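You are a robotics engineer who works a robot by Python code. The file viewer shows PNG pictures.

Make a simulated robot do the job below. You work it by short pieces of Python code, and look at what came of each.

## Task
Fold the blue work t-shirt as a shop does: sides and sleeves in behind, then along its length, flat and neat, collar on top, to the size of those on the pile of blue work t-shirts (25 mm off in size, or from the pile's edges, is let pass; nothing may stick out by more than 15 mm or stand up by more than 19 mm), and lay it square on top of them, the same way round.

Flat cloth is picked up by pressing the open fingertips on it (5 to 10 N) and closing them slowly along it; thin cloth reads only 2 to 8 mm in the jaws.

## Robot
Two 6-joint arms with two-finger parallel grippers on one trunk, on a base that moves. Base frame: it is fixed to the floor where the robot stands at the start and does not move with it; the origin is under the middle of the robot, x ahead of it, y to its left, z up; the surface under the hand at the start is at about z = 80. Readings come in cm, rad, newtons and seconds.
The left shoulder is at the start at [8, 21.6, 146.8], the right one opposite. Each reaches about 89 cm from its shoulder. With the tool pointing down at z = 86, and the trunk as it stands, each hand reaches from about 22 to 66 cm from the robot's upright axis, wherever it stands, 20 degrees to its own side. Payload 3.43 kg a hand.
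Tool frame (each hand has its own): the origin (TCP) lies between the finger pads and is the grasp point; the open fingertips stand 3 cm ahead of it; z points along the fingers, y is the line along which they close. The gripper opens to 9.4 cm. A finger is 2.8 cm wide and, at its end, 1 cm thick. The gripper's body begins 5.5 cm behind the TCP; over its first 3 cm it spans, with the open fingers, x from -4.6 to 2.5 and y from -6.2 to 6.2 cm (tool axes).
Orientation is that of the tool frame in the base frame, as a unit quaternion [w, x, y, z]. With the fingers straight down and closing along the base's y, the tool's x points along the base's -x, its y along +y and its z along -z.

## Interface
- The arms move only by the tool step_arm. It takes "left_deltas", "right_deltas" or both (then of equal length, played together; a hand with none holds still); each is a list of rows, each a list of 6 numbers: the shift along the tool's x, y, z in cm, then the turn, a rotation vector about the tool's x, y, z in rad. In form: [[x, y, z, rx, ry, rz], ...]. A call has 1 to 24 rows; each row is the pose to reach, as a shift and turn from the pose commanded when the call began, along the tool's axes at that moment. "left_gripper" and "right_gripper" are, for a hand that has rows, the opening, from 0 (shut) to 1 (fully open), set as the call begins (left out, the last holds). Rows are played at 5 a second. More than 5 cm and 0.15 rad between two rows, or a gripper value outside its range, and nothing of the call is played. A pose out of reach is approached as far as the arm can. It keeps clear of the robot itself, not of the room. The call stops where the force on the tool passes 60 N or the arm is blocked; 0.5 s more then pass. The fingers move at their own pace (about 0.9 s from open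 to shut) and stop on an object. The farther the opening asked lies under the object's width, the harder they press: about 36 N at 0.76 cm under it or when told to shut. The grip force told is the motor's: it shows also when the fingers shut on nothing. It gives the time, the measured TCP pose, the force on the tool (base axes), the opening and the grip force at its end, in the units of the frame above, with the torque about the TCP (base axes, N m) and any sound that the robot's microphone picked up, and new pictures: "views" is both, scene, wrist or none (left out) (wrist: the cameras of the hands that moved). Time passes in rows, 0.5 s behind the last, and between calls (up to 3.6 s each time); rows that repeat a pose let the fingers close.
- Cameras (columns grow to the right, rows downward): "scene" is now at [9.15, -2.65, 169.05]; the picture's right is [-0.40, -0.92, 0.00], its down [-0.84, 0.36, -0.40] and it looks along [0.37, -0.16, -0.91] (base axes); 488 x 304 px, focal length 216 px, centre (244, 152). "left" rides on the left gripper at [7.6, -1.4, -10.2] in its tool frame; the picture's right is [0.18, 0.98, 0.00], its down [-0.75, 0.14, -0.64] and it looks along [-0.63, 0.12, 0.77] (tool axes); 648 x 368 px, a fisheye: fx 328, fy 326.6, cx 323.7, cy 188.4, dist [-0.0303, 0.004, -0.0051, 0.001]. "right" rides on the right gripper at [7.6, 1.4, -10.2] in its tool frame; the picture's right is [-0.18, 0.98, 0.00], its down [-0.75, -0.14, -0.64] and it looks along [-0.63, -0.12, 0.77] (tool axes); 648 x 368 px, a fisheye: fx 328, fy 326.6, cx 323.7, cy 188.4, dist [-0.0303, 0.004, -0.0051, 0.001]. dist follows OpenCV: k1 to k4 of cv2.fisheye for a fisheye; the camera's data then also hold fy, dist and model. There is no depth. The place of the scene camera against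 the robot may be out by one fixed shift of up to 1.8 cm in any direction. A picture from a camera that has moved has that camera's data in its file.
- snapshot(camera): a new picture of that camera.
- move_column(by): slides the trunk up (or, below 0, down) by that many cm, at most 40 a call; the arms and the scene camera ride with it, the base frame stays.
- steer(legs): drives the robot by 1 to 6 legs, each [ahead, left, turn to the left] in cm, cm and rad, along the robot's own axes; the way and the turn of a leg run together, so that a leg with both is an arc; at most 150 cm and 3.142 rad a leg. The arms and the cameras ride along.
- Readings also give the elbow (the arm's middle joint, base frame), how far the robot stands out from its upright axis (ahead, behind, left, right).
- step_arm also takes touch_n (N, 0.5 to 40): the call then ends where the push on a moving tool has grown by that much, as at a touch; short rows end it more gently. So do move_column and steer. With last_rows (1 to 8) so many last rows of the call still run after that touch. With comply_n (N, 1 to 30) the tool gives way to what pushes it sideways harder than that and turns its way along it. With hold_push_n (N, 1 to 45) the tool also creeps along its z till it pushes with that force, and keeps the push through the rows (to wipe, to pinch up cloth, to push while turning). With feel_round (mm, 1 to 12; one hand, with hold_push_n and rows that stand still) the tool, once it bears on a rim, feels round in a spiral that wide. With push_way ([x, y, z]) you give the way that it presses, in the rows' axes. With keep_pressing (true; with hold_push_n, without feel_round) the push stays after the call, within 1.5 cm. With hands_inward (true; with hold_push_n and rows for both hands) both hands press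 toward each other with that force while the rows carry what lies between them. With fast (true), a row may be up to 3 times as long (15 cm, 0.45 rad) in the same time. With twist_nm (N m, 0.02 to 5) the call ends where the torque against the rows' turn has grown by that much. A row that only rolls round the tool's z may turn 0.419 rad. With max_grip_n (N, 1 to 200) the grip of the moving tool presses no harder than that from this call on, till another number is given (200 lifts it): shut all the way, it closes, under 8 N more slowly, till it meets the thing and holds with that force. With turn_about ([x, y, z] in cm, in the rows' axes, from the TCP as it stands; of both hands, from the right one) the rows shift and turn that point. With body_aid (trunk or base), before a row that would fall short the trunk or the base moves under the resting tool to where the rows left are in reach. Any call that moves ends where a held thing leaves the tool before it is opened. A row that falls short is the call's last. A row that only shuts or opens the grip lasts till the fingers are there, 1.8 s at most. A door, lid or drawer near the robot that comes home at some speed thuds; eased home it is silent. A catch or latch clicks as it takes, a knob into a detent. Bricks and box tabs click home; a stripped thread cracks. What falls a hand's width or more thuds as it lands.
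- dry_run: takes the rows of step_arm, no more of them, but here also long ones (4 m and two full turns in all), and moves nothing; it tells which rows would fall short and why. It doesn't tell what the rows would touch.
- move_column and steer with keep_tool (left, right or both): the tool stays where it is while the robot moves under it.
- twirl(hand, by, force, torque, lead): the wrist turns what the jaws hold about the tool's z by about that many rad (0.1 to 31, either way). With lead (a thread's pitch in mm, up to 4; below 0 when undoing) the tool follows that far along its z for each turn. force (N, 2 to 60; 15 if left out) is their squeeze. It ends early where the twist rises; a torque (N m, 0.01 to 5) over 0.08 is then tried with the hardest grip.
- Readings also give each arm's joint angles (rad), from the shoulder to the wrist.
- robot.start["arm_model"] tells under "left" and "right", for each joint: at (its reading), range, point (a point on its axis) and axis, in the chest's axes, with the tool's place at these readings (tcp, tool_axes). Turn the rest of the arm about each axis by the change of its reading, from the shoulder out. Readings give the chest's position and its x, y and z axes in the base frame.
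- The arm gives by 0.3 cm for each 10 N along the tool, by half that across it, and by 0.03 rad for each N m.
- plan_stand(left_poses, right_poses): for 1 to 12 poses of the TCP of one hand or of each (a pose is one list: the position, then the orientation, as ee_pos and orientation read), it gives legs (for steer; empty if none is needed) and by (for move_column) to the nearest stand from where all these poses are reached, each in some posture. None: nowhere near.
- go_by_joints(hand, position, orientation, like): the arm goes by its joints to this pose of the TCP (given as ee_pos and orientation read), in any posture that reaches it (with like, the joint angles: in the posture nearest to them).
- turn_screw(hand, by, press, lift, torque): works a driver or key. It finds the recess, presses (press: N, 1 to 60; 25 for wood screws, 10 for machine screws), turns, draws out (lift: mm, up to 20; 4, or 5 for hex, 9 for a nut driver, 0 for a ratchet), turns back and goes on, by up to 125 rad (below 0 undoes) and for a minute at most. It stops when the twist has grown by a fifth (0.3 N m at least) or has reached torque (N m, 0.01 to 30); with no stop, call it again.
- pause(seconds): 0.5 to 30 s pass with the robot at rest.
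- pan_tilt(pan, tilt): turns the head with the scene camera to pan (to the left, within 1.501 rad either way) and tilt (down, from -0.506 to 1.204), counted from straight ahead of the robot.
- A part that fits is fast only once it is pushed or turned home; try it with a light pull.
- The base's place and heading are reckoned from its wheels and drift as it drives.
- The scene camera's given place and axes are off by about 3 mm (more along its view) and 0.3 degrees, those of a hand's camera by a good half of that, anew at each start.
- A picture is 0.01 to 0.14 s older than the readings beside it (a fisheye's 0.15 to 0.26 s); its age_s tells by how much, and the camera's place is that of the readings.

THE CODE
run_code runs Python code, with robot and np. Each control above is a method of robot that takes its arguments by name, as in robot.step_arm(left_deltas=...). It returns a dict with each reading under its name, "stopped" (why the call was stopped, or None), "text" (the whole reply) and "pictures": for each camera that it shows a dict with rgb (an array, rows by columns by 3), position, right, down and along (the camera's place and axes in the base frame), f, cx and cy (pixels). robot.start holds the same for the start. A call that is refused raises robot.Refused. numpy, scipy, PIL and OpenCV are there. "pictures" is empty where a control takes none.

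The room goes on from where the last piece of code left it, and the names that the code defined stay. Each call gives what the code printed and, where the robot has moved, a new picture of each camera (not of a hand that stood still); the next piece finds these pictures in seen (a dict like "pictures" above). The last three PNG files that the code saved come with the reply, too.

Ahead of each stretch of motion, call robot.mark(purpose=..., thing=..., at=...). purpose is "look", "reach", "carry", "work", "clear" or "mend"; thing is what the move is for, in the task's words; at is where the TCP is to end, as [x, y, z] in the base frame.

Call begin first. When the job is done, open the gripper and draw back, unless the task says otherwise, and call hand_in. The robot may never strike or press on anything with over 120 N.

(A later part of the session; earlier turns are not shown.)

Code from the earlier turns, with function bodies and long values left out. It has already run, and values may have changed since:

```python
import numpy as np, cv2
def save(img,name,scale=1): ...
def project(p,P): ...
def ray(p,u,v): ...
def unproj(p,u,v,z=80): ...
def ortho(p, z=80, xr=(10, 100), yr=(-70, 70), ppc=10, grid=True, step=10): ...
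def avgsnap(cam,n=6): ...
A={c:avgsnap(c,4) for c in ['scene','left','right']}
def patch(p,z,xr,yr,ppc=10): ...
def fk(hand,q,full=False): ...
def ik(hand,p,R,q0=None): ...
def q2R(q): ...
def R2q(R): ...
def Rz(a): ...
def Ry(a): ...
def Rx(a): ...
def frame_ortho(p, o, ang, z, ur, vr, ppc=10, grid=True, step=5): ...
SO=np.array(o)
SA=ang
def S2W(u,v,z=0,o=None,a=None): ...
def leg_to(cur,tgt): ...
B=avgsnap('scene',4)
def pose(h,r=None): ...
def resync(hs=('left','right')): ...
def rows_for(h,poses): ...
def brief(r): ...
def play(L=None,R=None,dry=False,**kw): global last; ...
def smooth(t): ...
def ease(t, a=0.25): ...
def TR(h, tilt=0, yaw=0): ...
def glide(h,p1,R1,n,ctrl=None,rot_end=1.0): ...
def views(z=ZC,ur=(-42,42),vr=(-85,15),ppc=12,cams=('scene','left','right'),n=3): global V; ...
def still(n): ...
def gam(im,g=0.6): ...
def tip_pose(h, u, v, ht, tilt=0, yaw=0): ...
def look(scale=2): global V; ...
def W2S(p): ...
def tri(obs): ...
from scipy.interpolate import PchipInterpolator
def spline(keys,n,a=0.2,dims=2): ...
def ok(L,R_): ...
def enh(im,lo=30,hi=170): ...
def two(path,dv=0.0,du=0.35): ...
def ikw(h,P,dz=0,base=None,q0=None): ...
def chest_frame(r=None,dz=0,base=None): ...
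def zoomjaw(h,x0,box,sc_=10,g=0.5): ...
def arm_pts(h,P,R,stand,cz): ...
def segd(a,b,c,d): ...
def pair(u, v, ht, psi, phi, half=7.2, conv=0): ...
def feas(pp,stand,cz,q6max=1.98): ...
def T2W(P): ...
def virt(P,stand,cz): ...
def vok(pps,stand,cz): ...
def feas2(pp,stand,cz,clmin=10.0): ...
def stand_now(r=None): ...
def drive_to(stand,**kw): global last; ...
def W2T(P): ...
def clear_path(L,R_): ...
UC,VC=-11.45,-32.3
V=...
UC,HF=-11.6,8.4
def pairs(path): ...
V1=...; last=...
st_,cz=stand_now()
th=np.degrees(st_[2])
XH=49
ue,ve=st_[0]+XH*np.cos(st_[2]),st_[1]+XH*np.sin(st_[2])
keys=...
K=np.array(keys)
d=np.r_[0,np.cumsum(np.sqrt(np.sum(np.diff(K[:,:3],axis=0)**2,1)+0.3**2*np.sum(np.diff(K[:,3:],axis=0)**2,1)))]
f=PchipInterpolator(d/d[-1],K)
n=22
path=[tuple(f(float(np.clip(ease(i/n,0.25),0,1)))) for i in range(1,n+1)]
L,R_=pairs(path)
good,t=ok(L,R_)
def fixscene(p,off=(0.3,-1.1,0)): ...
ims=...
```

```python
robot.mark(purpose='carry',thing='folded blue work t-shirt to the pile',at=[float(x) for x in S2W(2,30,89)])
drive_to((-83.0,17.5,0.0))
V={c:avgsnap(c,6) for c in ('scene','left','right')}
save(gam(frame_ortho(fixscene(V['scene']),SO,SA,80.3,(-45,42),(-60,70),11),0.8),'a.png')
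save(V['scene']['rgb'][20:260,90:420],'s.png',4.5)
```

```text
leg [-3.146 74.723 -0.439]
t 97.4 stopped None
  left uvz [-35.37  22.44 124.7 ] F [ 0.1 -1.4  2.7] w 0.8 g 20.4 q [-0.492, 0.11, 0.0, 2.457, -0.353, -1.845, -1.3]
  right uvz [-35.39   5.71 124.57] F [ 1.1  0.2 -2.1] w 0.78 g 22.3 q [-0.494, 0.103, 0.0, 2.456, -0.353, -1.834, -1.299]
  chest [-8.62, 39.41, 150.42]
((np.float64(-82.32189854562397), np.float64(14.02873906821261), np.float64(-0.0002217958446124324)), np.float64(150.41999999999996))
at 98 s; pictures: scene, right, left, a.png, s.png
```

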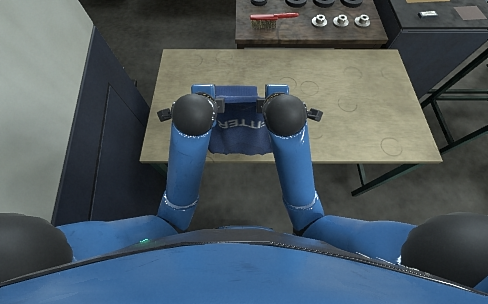

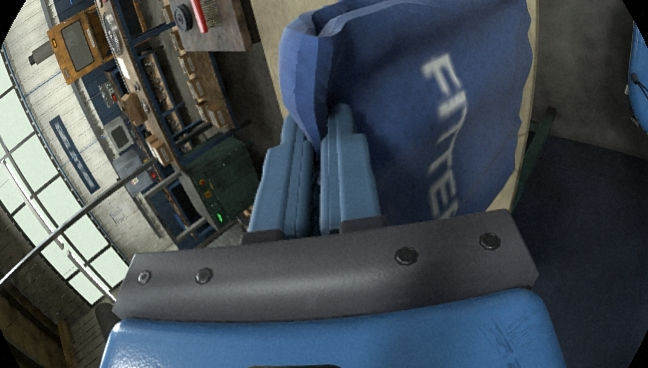

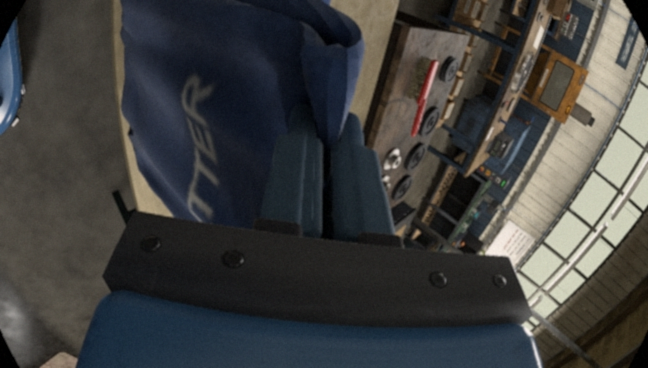

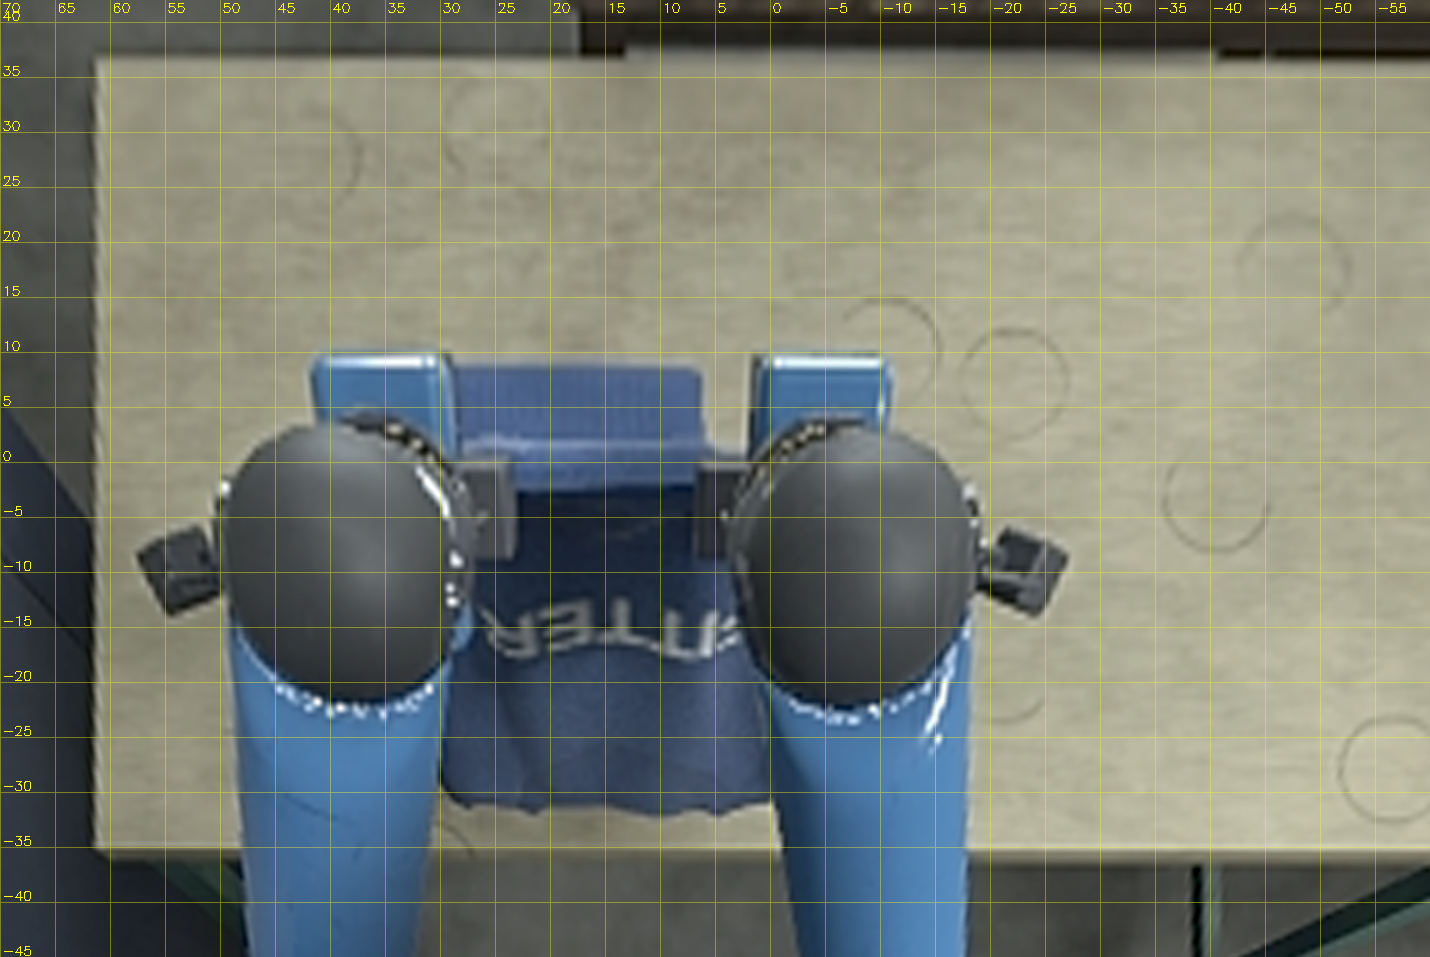

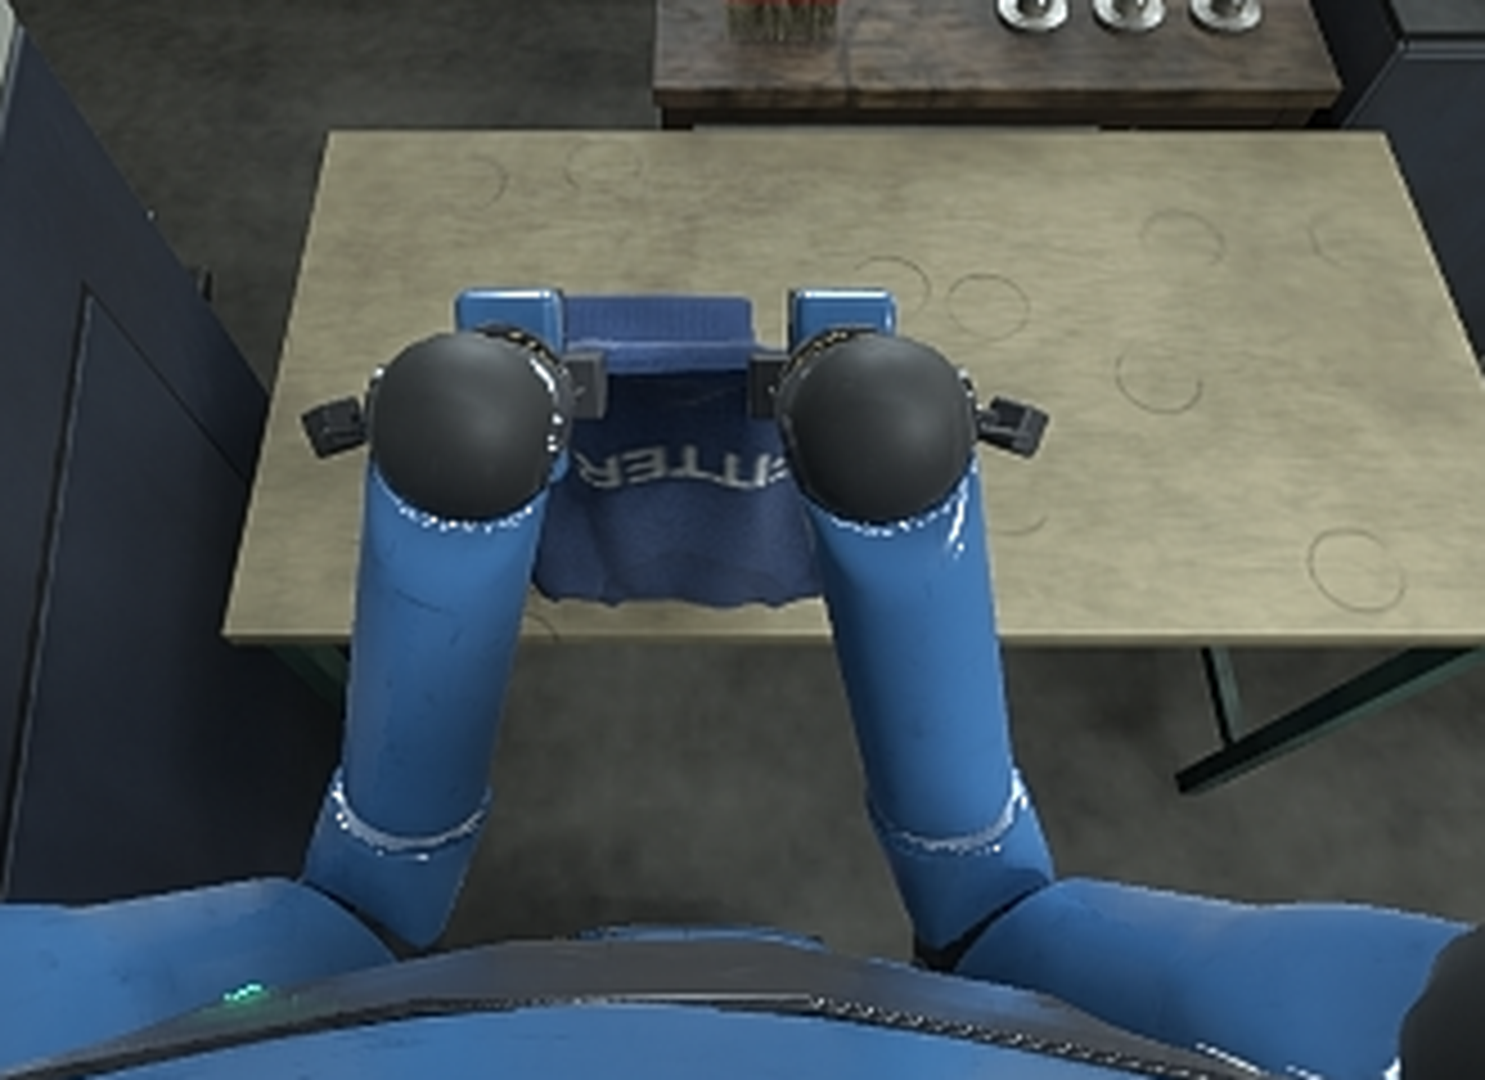

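```python
def reg(pa,pb,ur,vr,z=80.2,ppc=6):
    def hp(p,ur,vr):
        g=frame_ortho(p,SO,SA,z,ur,vr,ppc,grid=False)[...,0].astype(np.float32)
        return cv2.GaussianBlur(g,(0,0),1.2)-cv2.GaussianBlur(g,(0,0),6)
    a=hp(pa,ur,vr);b=hp(pb,(ur[0]-4,ur[1]+4),(vr[0]-4,vr[1]+4))
    m=cv2.matchTemplate(b,a,cv2.TM_CCOEFF_NORMED);_,mx,_,loc=cv2.minMaxLoc(m)
    return round(mx,2),'du',round(4-loc[1]/ppc,2),'dv',round(4-loc[0]/ppc,2)
def fixB(p):
    q=dict(p);q['position']=np.asarray(p['position'])+np.array([0.3,-1.1,0]);return q
sc=fixscene(V['scene'])
print('far-left ring',reg(fixB(B),sc,(18,33),(16,50)))
print('left corner far',reg(fixB(B),sc,(25,40),(52,66)),'near',reg(fixB(B),sc,(-38,-25),(54,66)))
print('vs start',reg(fixB(A['scene']),sc,(18,33),(16,50)),reg(fixB(A['scene']),sc,(25,40),(52,66)),reg(fixB(A['scene']),sc,(-38,-25),(54,66)))
save(np.hstack([gam(frame_ortho(p,SO,SA,84.0,(-38,12),(0,45),15),0.8) for p in (fixB(B),sc)]),'a.png')
save(np.hstack([gam(V['left']['rgb'],0.6)[:260,60:330],gam(V['right']['rgb'],0.6)[:260,330:600]]),'b.png',2.7)
```

```text
far-left ring (0.78, 'du', -0.17, 'dv', -0.33)
left corner far (0.93, 'du', -0.33, 'dv', -0.33) near (0.75, 'du', -0.67, 'dv', -0.83)
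vs start (0.83, 'du', -0.5, 'dv', -0.33) (0.94, 'du', -0.5, 'dv', -0.33) (0.93, 'du', -0.67, 'dv', -0.83)
at 98 s; pictures: a.png, b.png
```

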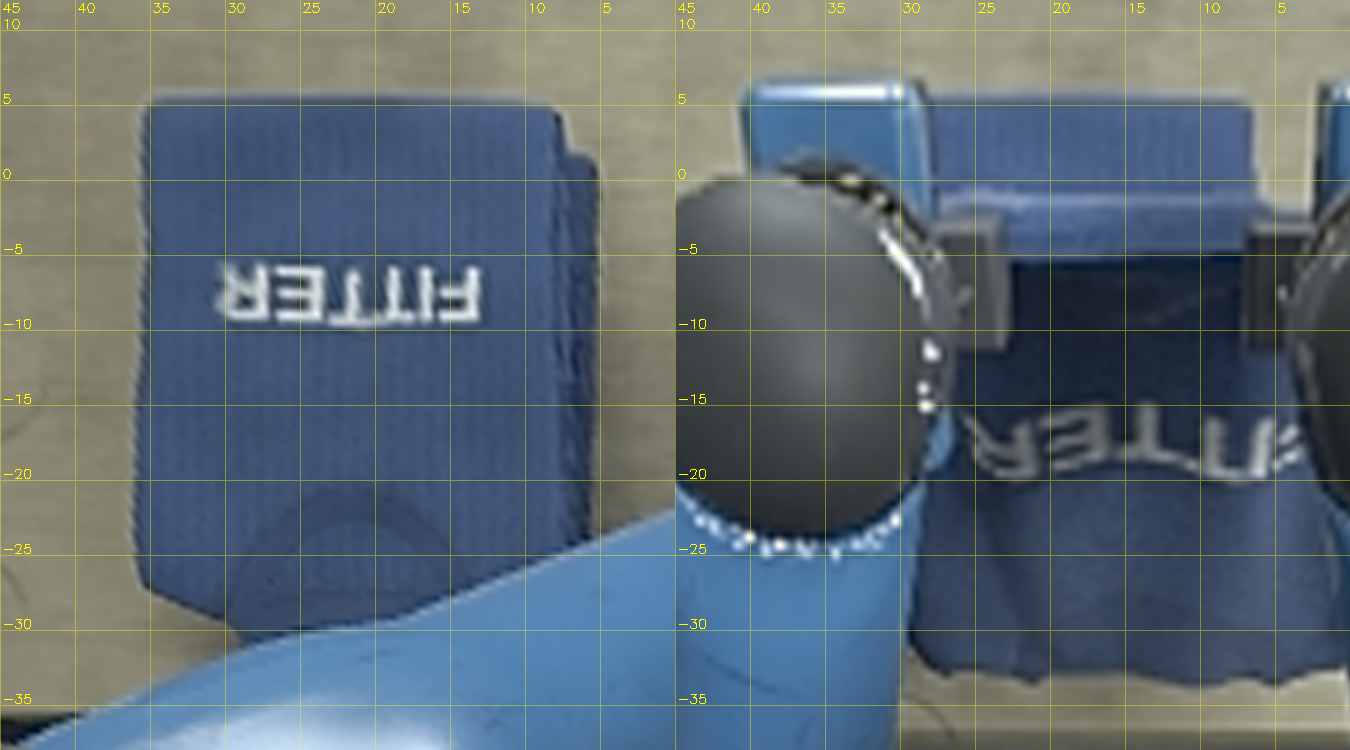

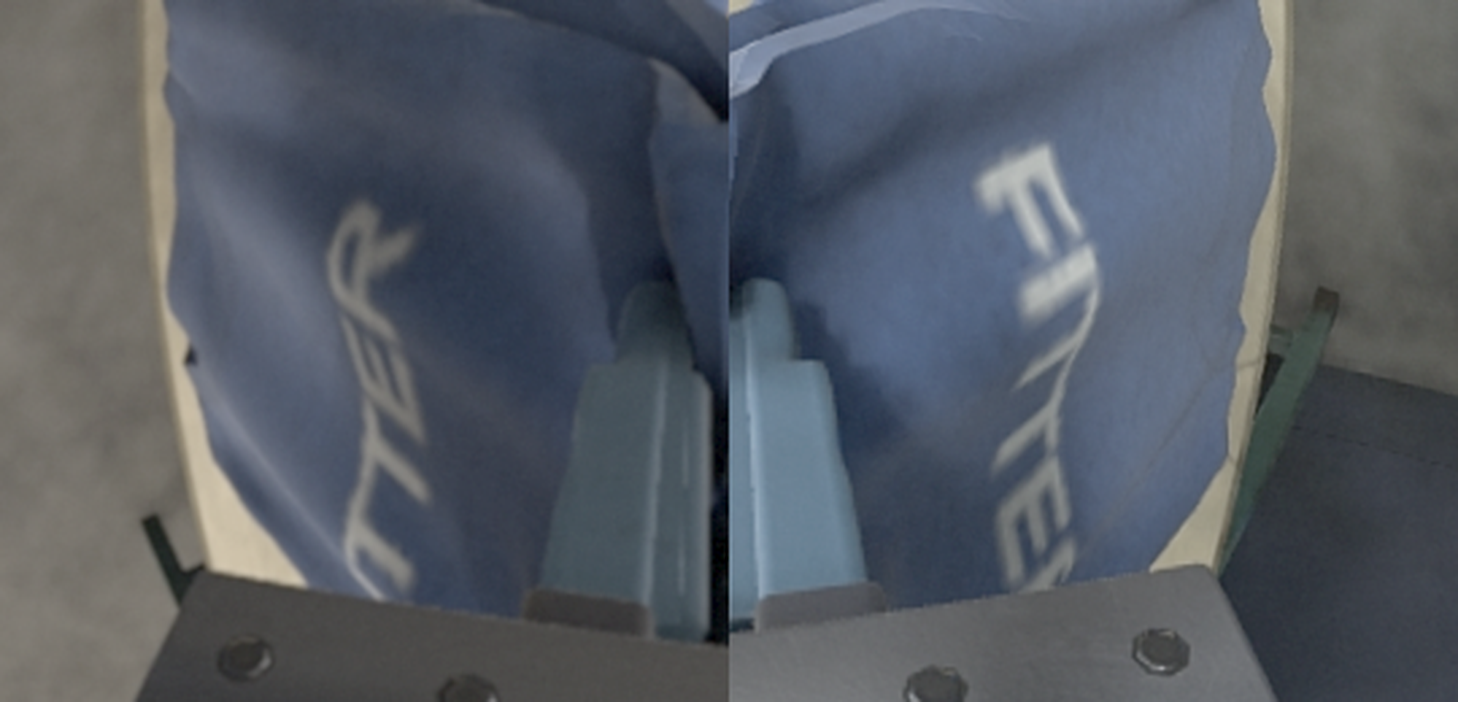

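```python
VP=21.0;HF=8.5
def path5(keys,n,a=0.25,w=0.25):
    K=np.array(keys,float);d=np.r_[0,np.cumsum(np.sqrt(np.sum(np.diff(K[:,:3],axis=0)**2,1)+w**2*np.sum(np.diff(K[:,3:],axis=0)**2,1)))]
    f=PchipInterpolator(d/d[-1],K);return [tuple(f(float(np.clip(ease(i/n,a),0,1)))) for i in range(1,n+1)]
st_,cz=stand_now()
u_now=st_[0]+XH
p1=path5([(u_now,st_[1],42,-90,44),(u_now,st_[1]+4.5,41.3,-90,43),(u_now,VP,38.5,-90,40)],9,0.45)
L,R_=pairs(p1);good,t=ok(L,R_);print(t)
p2=path5([(u_now,VP,38.5,-90,40),(-32.6,VP,35.3,-90,36),(-30.3,VP,32.8,-90,33),(-24,VP,27.5,-90,27),(-17,VP,21.7,-90,22)],13)
print(ok(*pairs(p1[-1:]+p2)))
ST2=(-58.8,18.5,0.0)
p3=path5([(-17,VP,21.7,-90,22),(-9,VP,14.8,-90,6),(-2,VP,8.6,-90,-9),(2,VP,6.0,-90,-16)],13)
for cz2 in (136,138,140):
    print(cz2,[bool(feas(pair(*k,HF),ST2,cz2,2.0)[0]) for k in [(-17,VP,21.7,-90,22)]+p3],vok([pair(*k,HF) for k in [(-17,VP,21.7,-90,22)]+p3],ST2,cz2)[1][:300])
if good:
    r=play(L,R_);look()
```

```text
every row is in reach
(True, 'every row is in reach')
136 [False, False, False, False, False, False, False, False, False, False, True, True, True, True] left hand would fall short: row 1, 2, 3, 4, 5, 6, 7, 8, 9, 10, 11, 12, 13 (row 1: joint 5 at its end (1 is at the shoulder); short by 4.1 cm and 0.192 rad; another posture of the arm reaches the last pose; with body_aid the robot looks for a place from which the rows are in reach)
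right hand would f
138 [False, False, False, False, False, False, False, False, False, True, True, True, True, False] left hand would fall short: row 1, 2, 3, 4, 5, 6, 7, 8, 9 (row 1: joint 5 at its end (1 is at the shoulder); short by 3.1 cm and 0.122 rad; another posture of the arm reaches the last pose; with body_aid the robot looks for a place from which the rows are in reach)
right hand would fall short: row 1
140 [False, False, False, False, False, False, False, True, True, True, True, True, False, False] every row is in reach
t 100.7 stopped None
  left uvz [-35.19  29.62 121.16] F [-1.4 -2.9  2.4] w 0.8 g 20.5 q [-0.232, 0.007, 0.0, 2.466, -0.15, -1.78, -1.422]
  right uvz [-35.2   12.64 121.15] F [ 2.  -1.4 -2.1] w 0.78 g 21.8 q [-0.658, 0.154, 0.0, 2.278, -0.419, -1.82, -1.147]
  chest [-8.55, 39.58, 150.42]
at 101 s; pictures: scene, right, left, s.png, h.png
```

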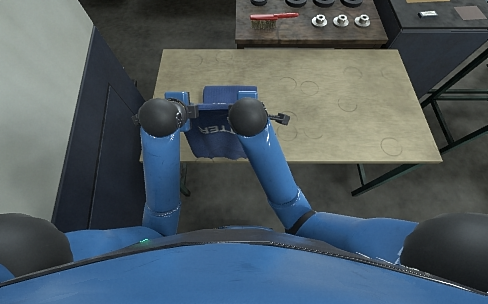

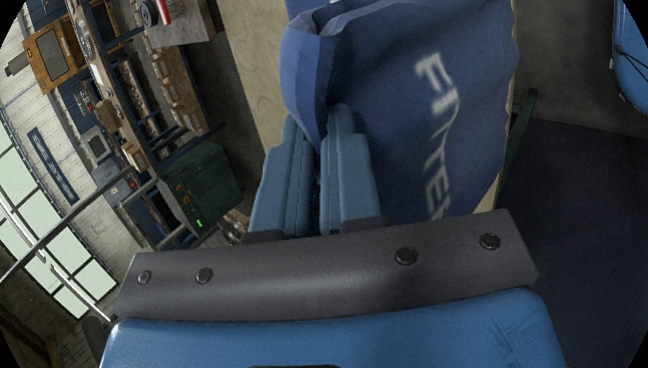

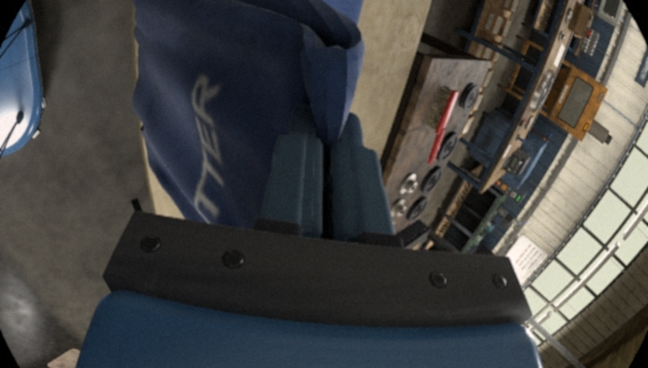

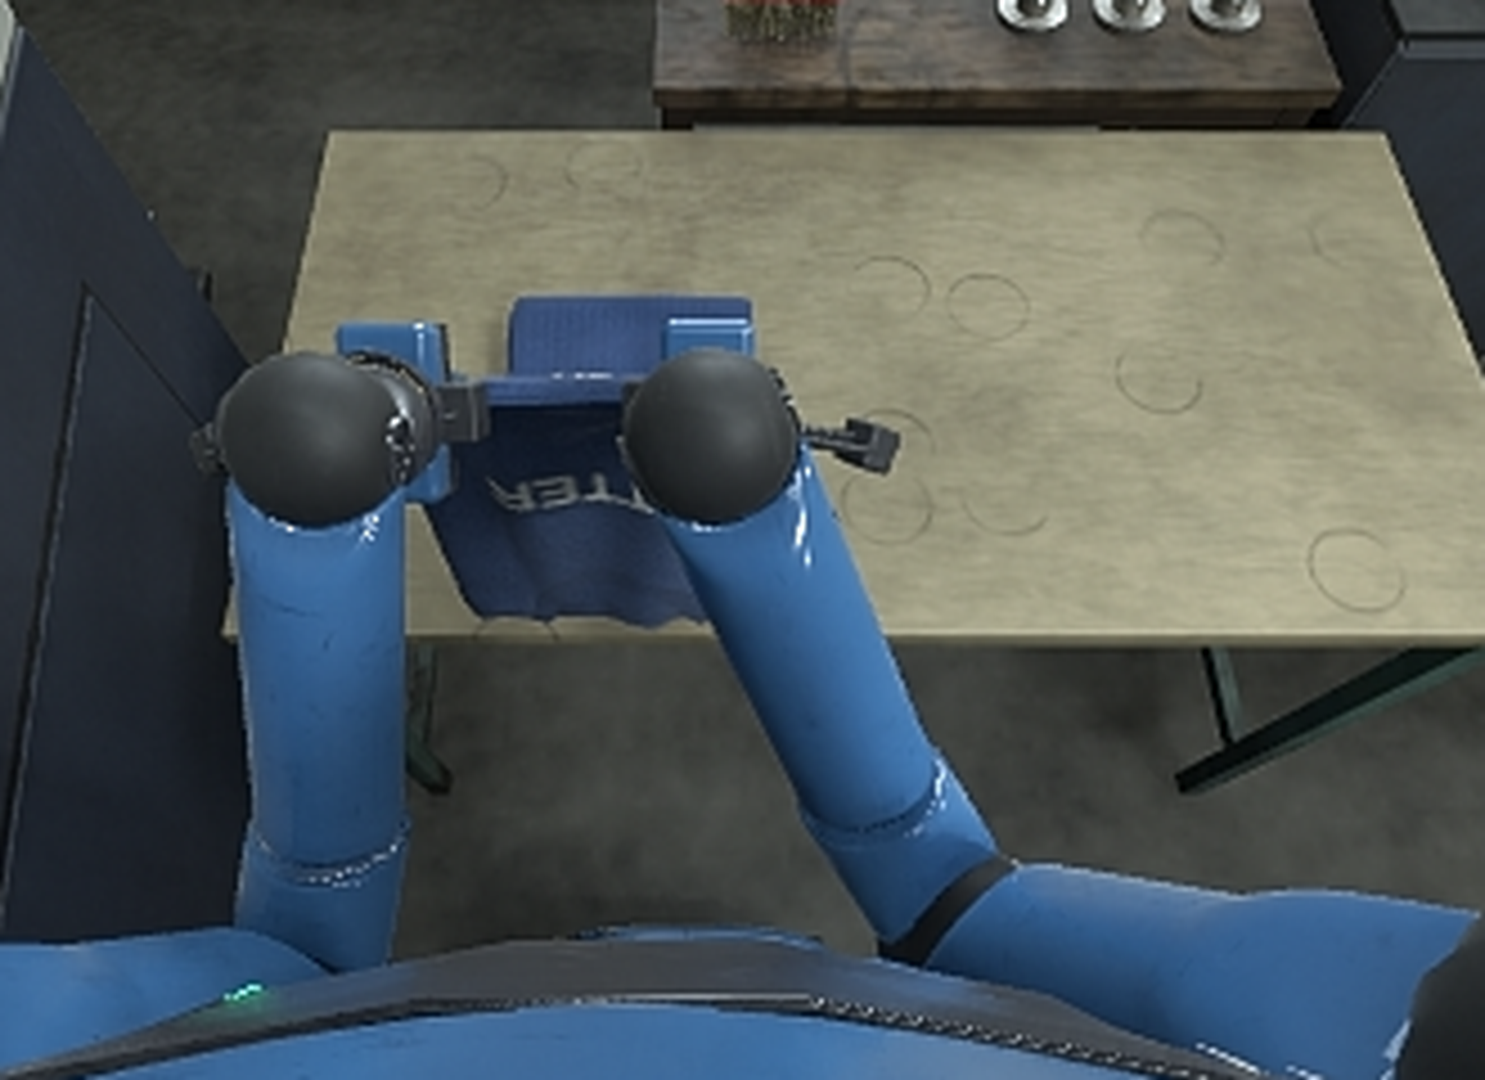

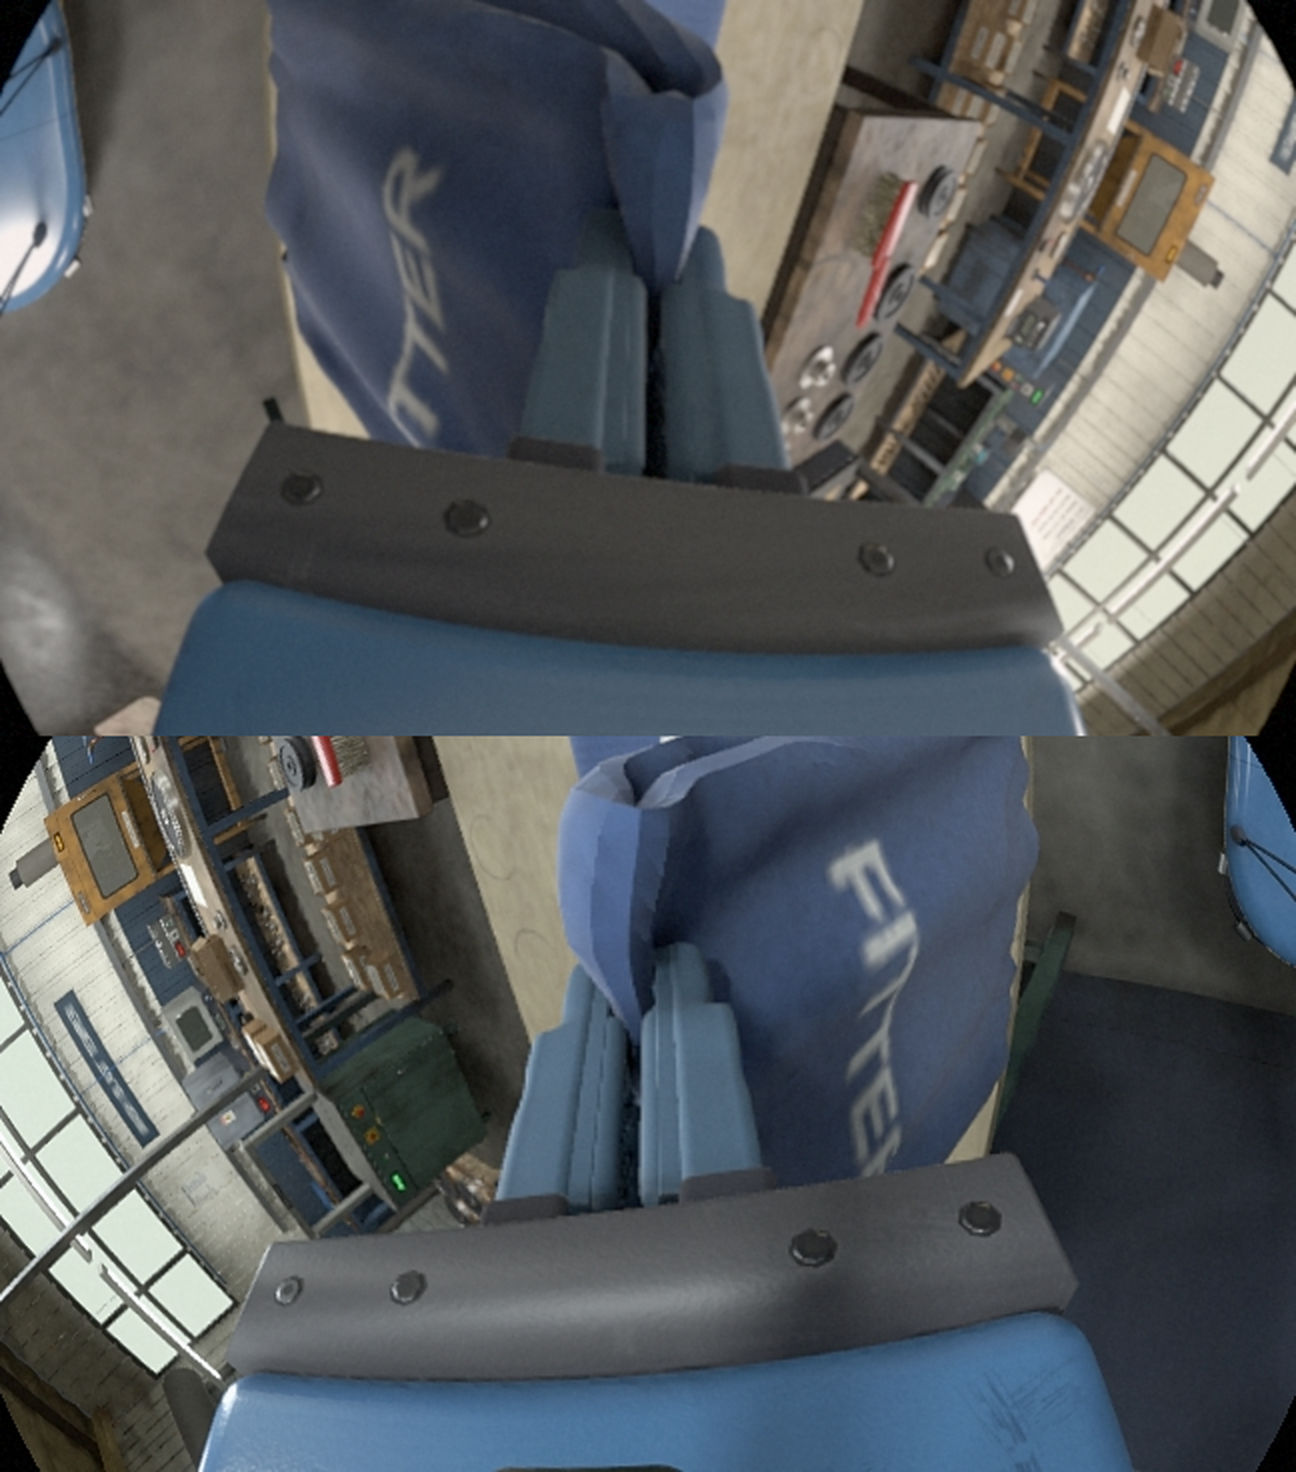

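```python
sc=fixscene(V['scene'])
def edges_v(p,z,u,vr,ppc=20):
    im=frame_ortho(p,SO,SA,z,(u-1,u+1),vr,ppc,grid=False).astype(float)
    b=(im[...,2]-im[...,0]).mean(0);m=b>(b.max()+b.min())/2;i=np.where(m)[0]
    return round(vr[1]-i[0]/ppc,2),round(vr[1]-i[-1]/ppc,2)
e=edges_v(sc,83.6,4.0,(0,42));print('pile far end, left/right',e,np.mean(e))
save(gam(frame_ortho(sc,SO,SA,83.8,(-40,12),(0,45),18),0.8),'a.png')
VP2=float(np.clip(np.mean(e)+0.3,20.4,21.4));print(VP2)
p2=path5([(u_now,VP,38.5,-90,40),(-32.4,VP2,35.5,-90,37),(-30.2,VP2,33.0,-90,34),(-24,VP2,27.6,-90,29),(-16.5,VP2,21.2,-90,25)],14)
L,R_=pairs(p2);good,t=ok(L,R_);print(t)
if good:
    r=play(L,R_);look()
```

```text
pile far end, left/right (np.float64(33.95), np.float64(6.5)) 20.225
20.525000000000002
every row is in reach
t 104.5 stopped None
  left uvz [-17.76  29.15 104.29] F [-1.2 -1.1  1.6] w 0.78 g 20.9 q [-0.138, 0.372, 0.0, 1.466, -0.059, -1.4, -1.433]
  right uvz [-17.73  12.21 104.34] F [ 0.1 -0.3 -1.3] w 0.75 g 22.0 q [-0.387, 0.473, 0.0, 1.309, -0.164, -1.372, -1.185]
  chest [-8.57, 39.58, 150.42]
at 105 s; pictures: scene, right, left, a.png, s.png, h.png
```

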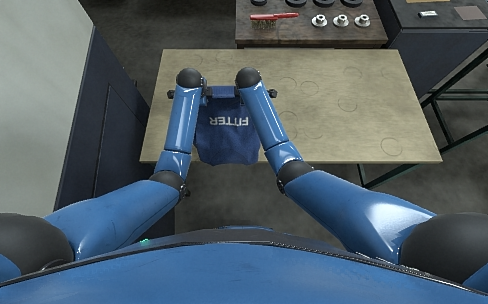

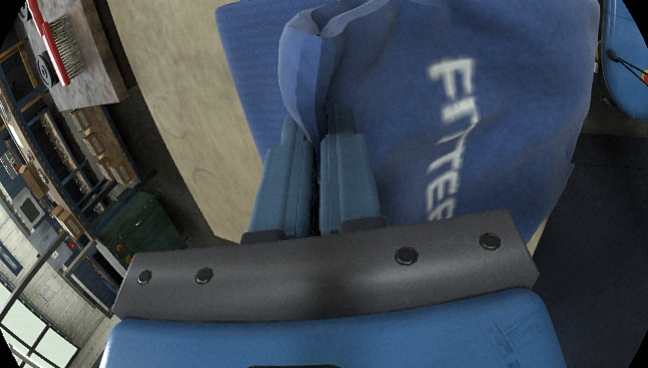

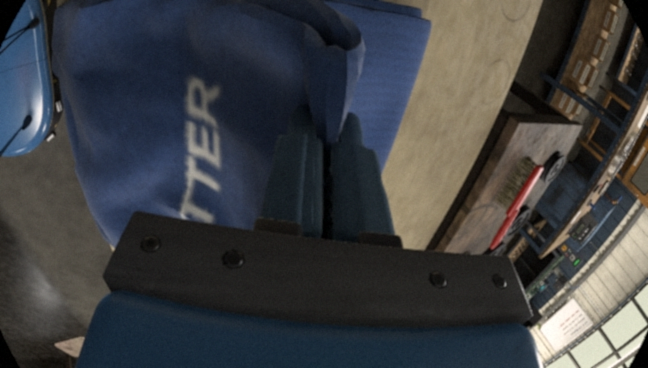

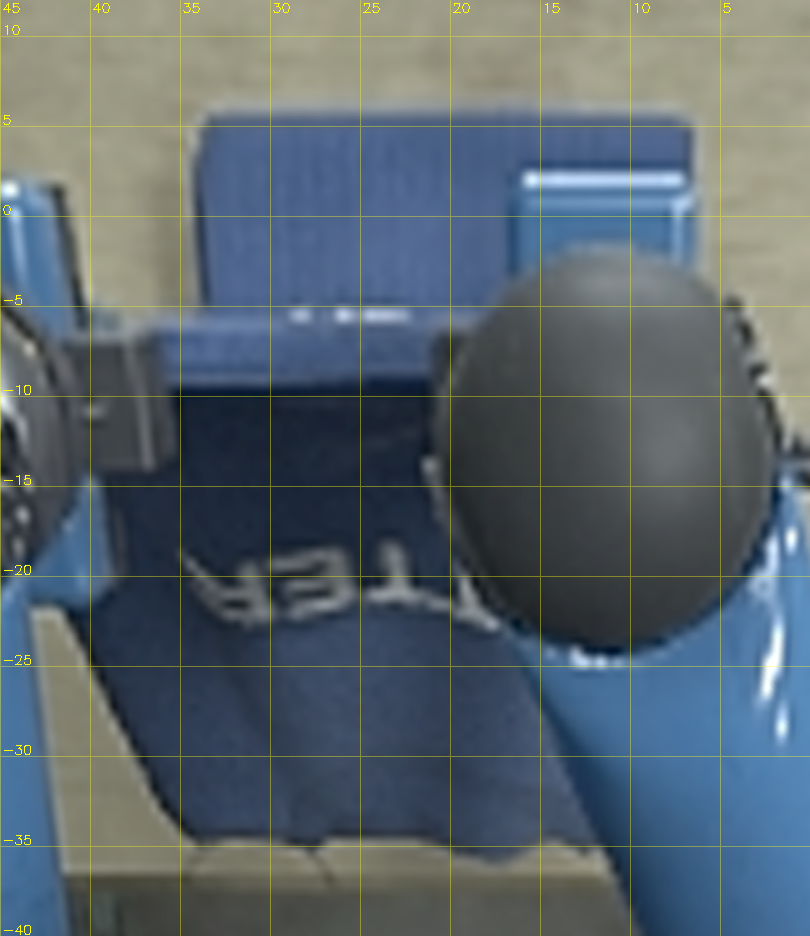

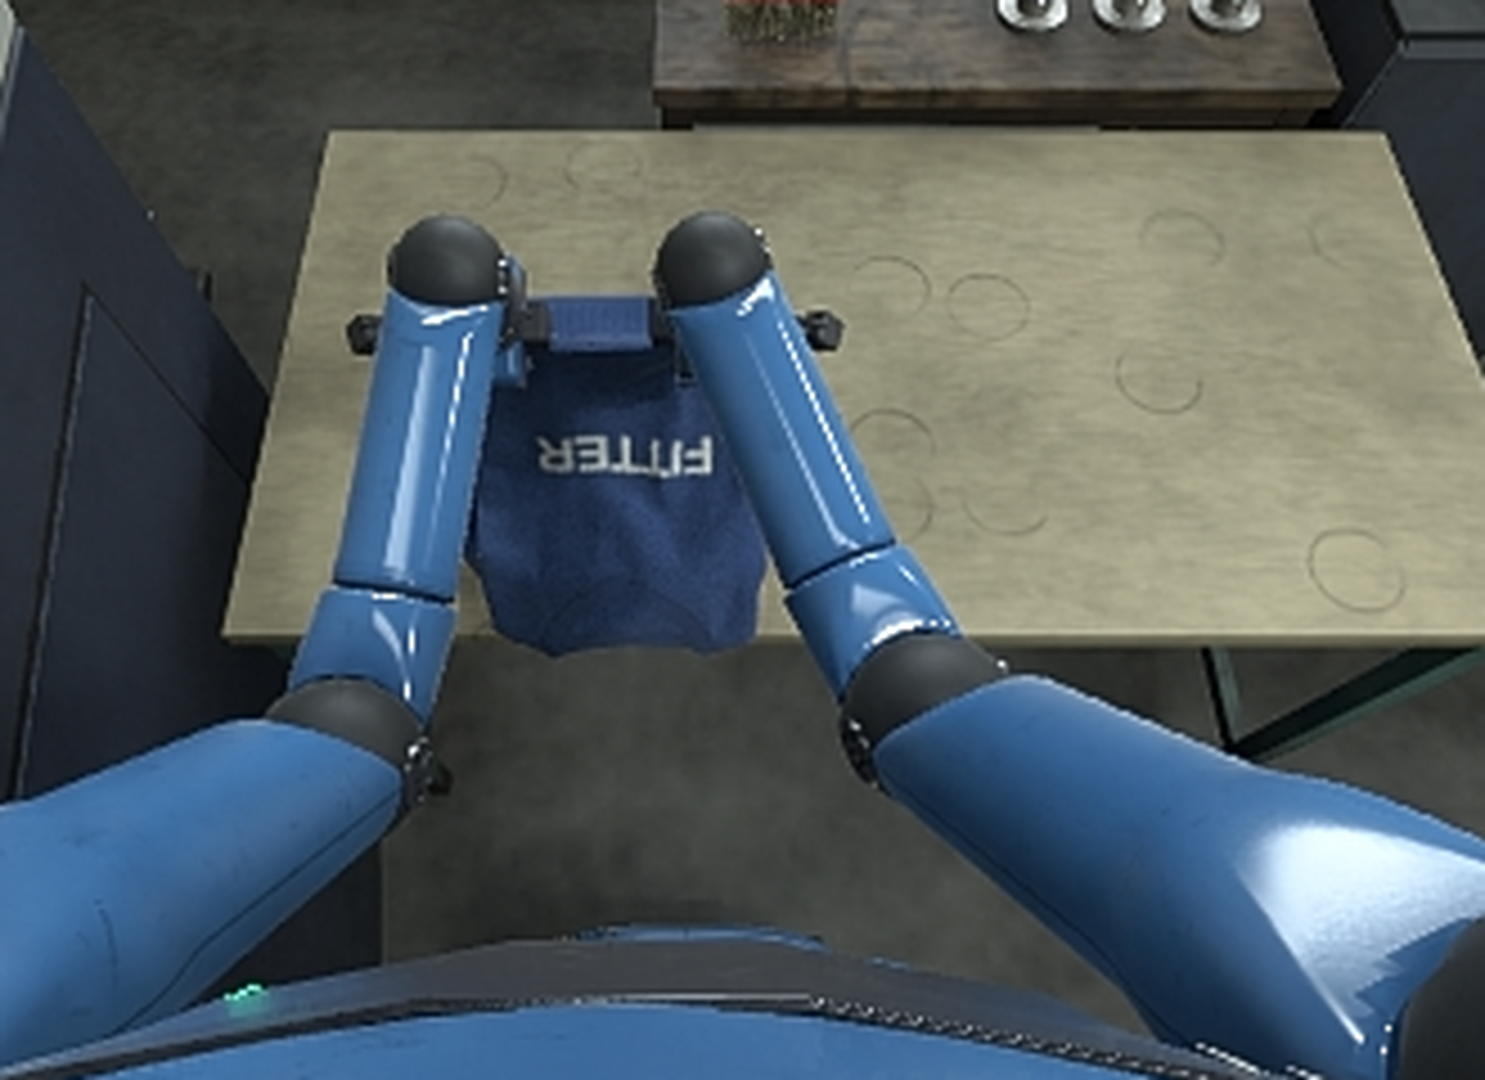

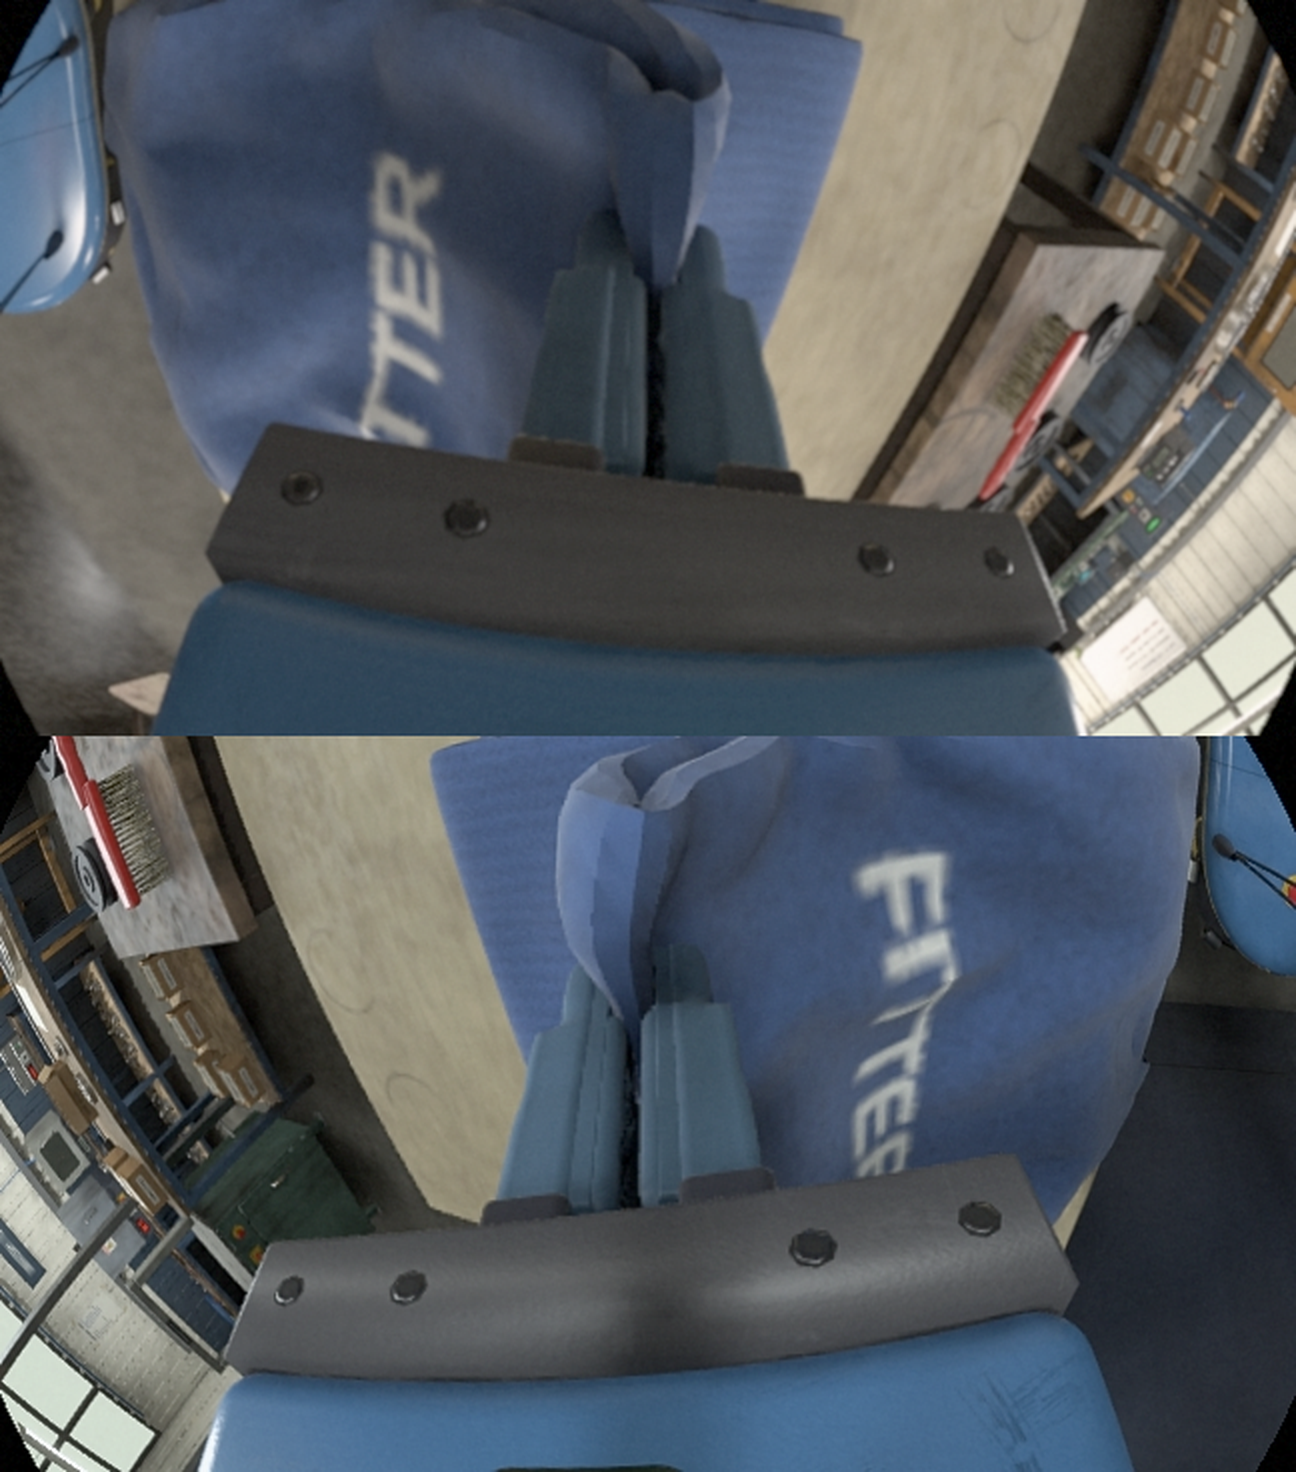

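```python
ST2=(-58.8,17.8,0.0)
p3=path5([(-16.5,VP2,21.2,-90,25),(-9,VP2,14.8,-90,10),(-2,VP2,8.7,-90,-7),(1.5,VP2,6.3,-90,-14)],13)
print(vok([pair(*k,HF) for k in [(-16.5,VP2,21.2,-90,25)]+p3],ST2,140)[1][:300])
drive_to(ST2,keep_tool='both')
last=robot.move_column(by=140-last['chest position'][2],keep_tool='both');brief(last);resync()
V={c:avgsnap(c,6) for c in ('scene','left','right')}
sc=fixscene(V['scene'])
save(gam(frame_ortho(sc,SO,SA,80.3,(-45,42),(-60,70),11),0.8),'a.png')
save(np.hstack([gam(frame_ortho(V['left'],SO,SA,83.6,(-40,12),(0,45),15),0.7),gam(frame_ortho(V['right'],SO,SA,83.6,(-40,12),(0,45),15),0.8)]),'b.png')
```

```text
every row is in reach
leg [23.5    3.597  0.   ]
t 110.1 stopped None
  left uvz [-18.05  28.93 104.28] F [-0.2 -1.1  0.6] w 0.78 g 20.1 q [-0.398, -0.22, 0.0, 2.18, -0.164, -1.557, -1.201]
  right uvz [-18.11  12.01 104.34] F [-0.9 -0.9  1.2] w 0.75 g 21.5 q [-0.578, -0.143, 0.0, 2.114, -0.23, -1.599, -1.045]
  chest [14.87, 39.34, 150.42]
((np.float64(-59.122875995921056), np.float64(17.715248628538706), np.float64(-0.0030658514207585474)), np.float64(150.41999999999996))
t 112.3 stopped None
  left uvz [-18.1   29.01 104.3 ] F [ 1.1 -0.2  0.8] w 0.78 g 20.1 q [-0.396, -0.075, 0.0, 2.412, -0.176, -1.925, -1.267]
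  right uvz [-18.14  12.03 104.42] F [ 1.1  1.3 -0.6] w 0.75 g 21.9 q [-0.578, 0.0, 0.0, 2.335, -0.248, -1.951, -1.134]
  chest [14.83, 39.4, 139.98]
at 112 s; pictures: scene, right, left, a.png, b.png
```

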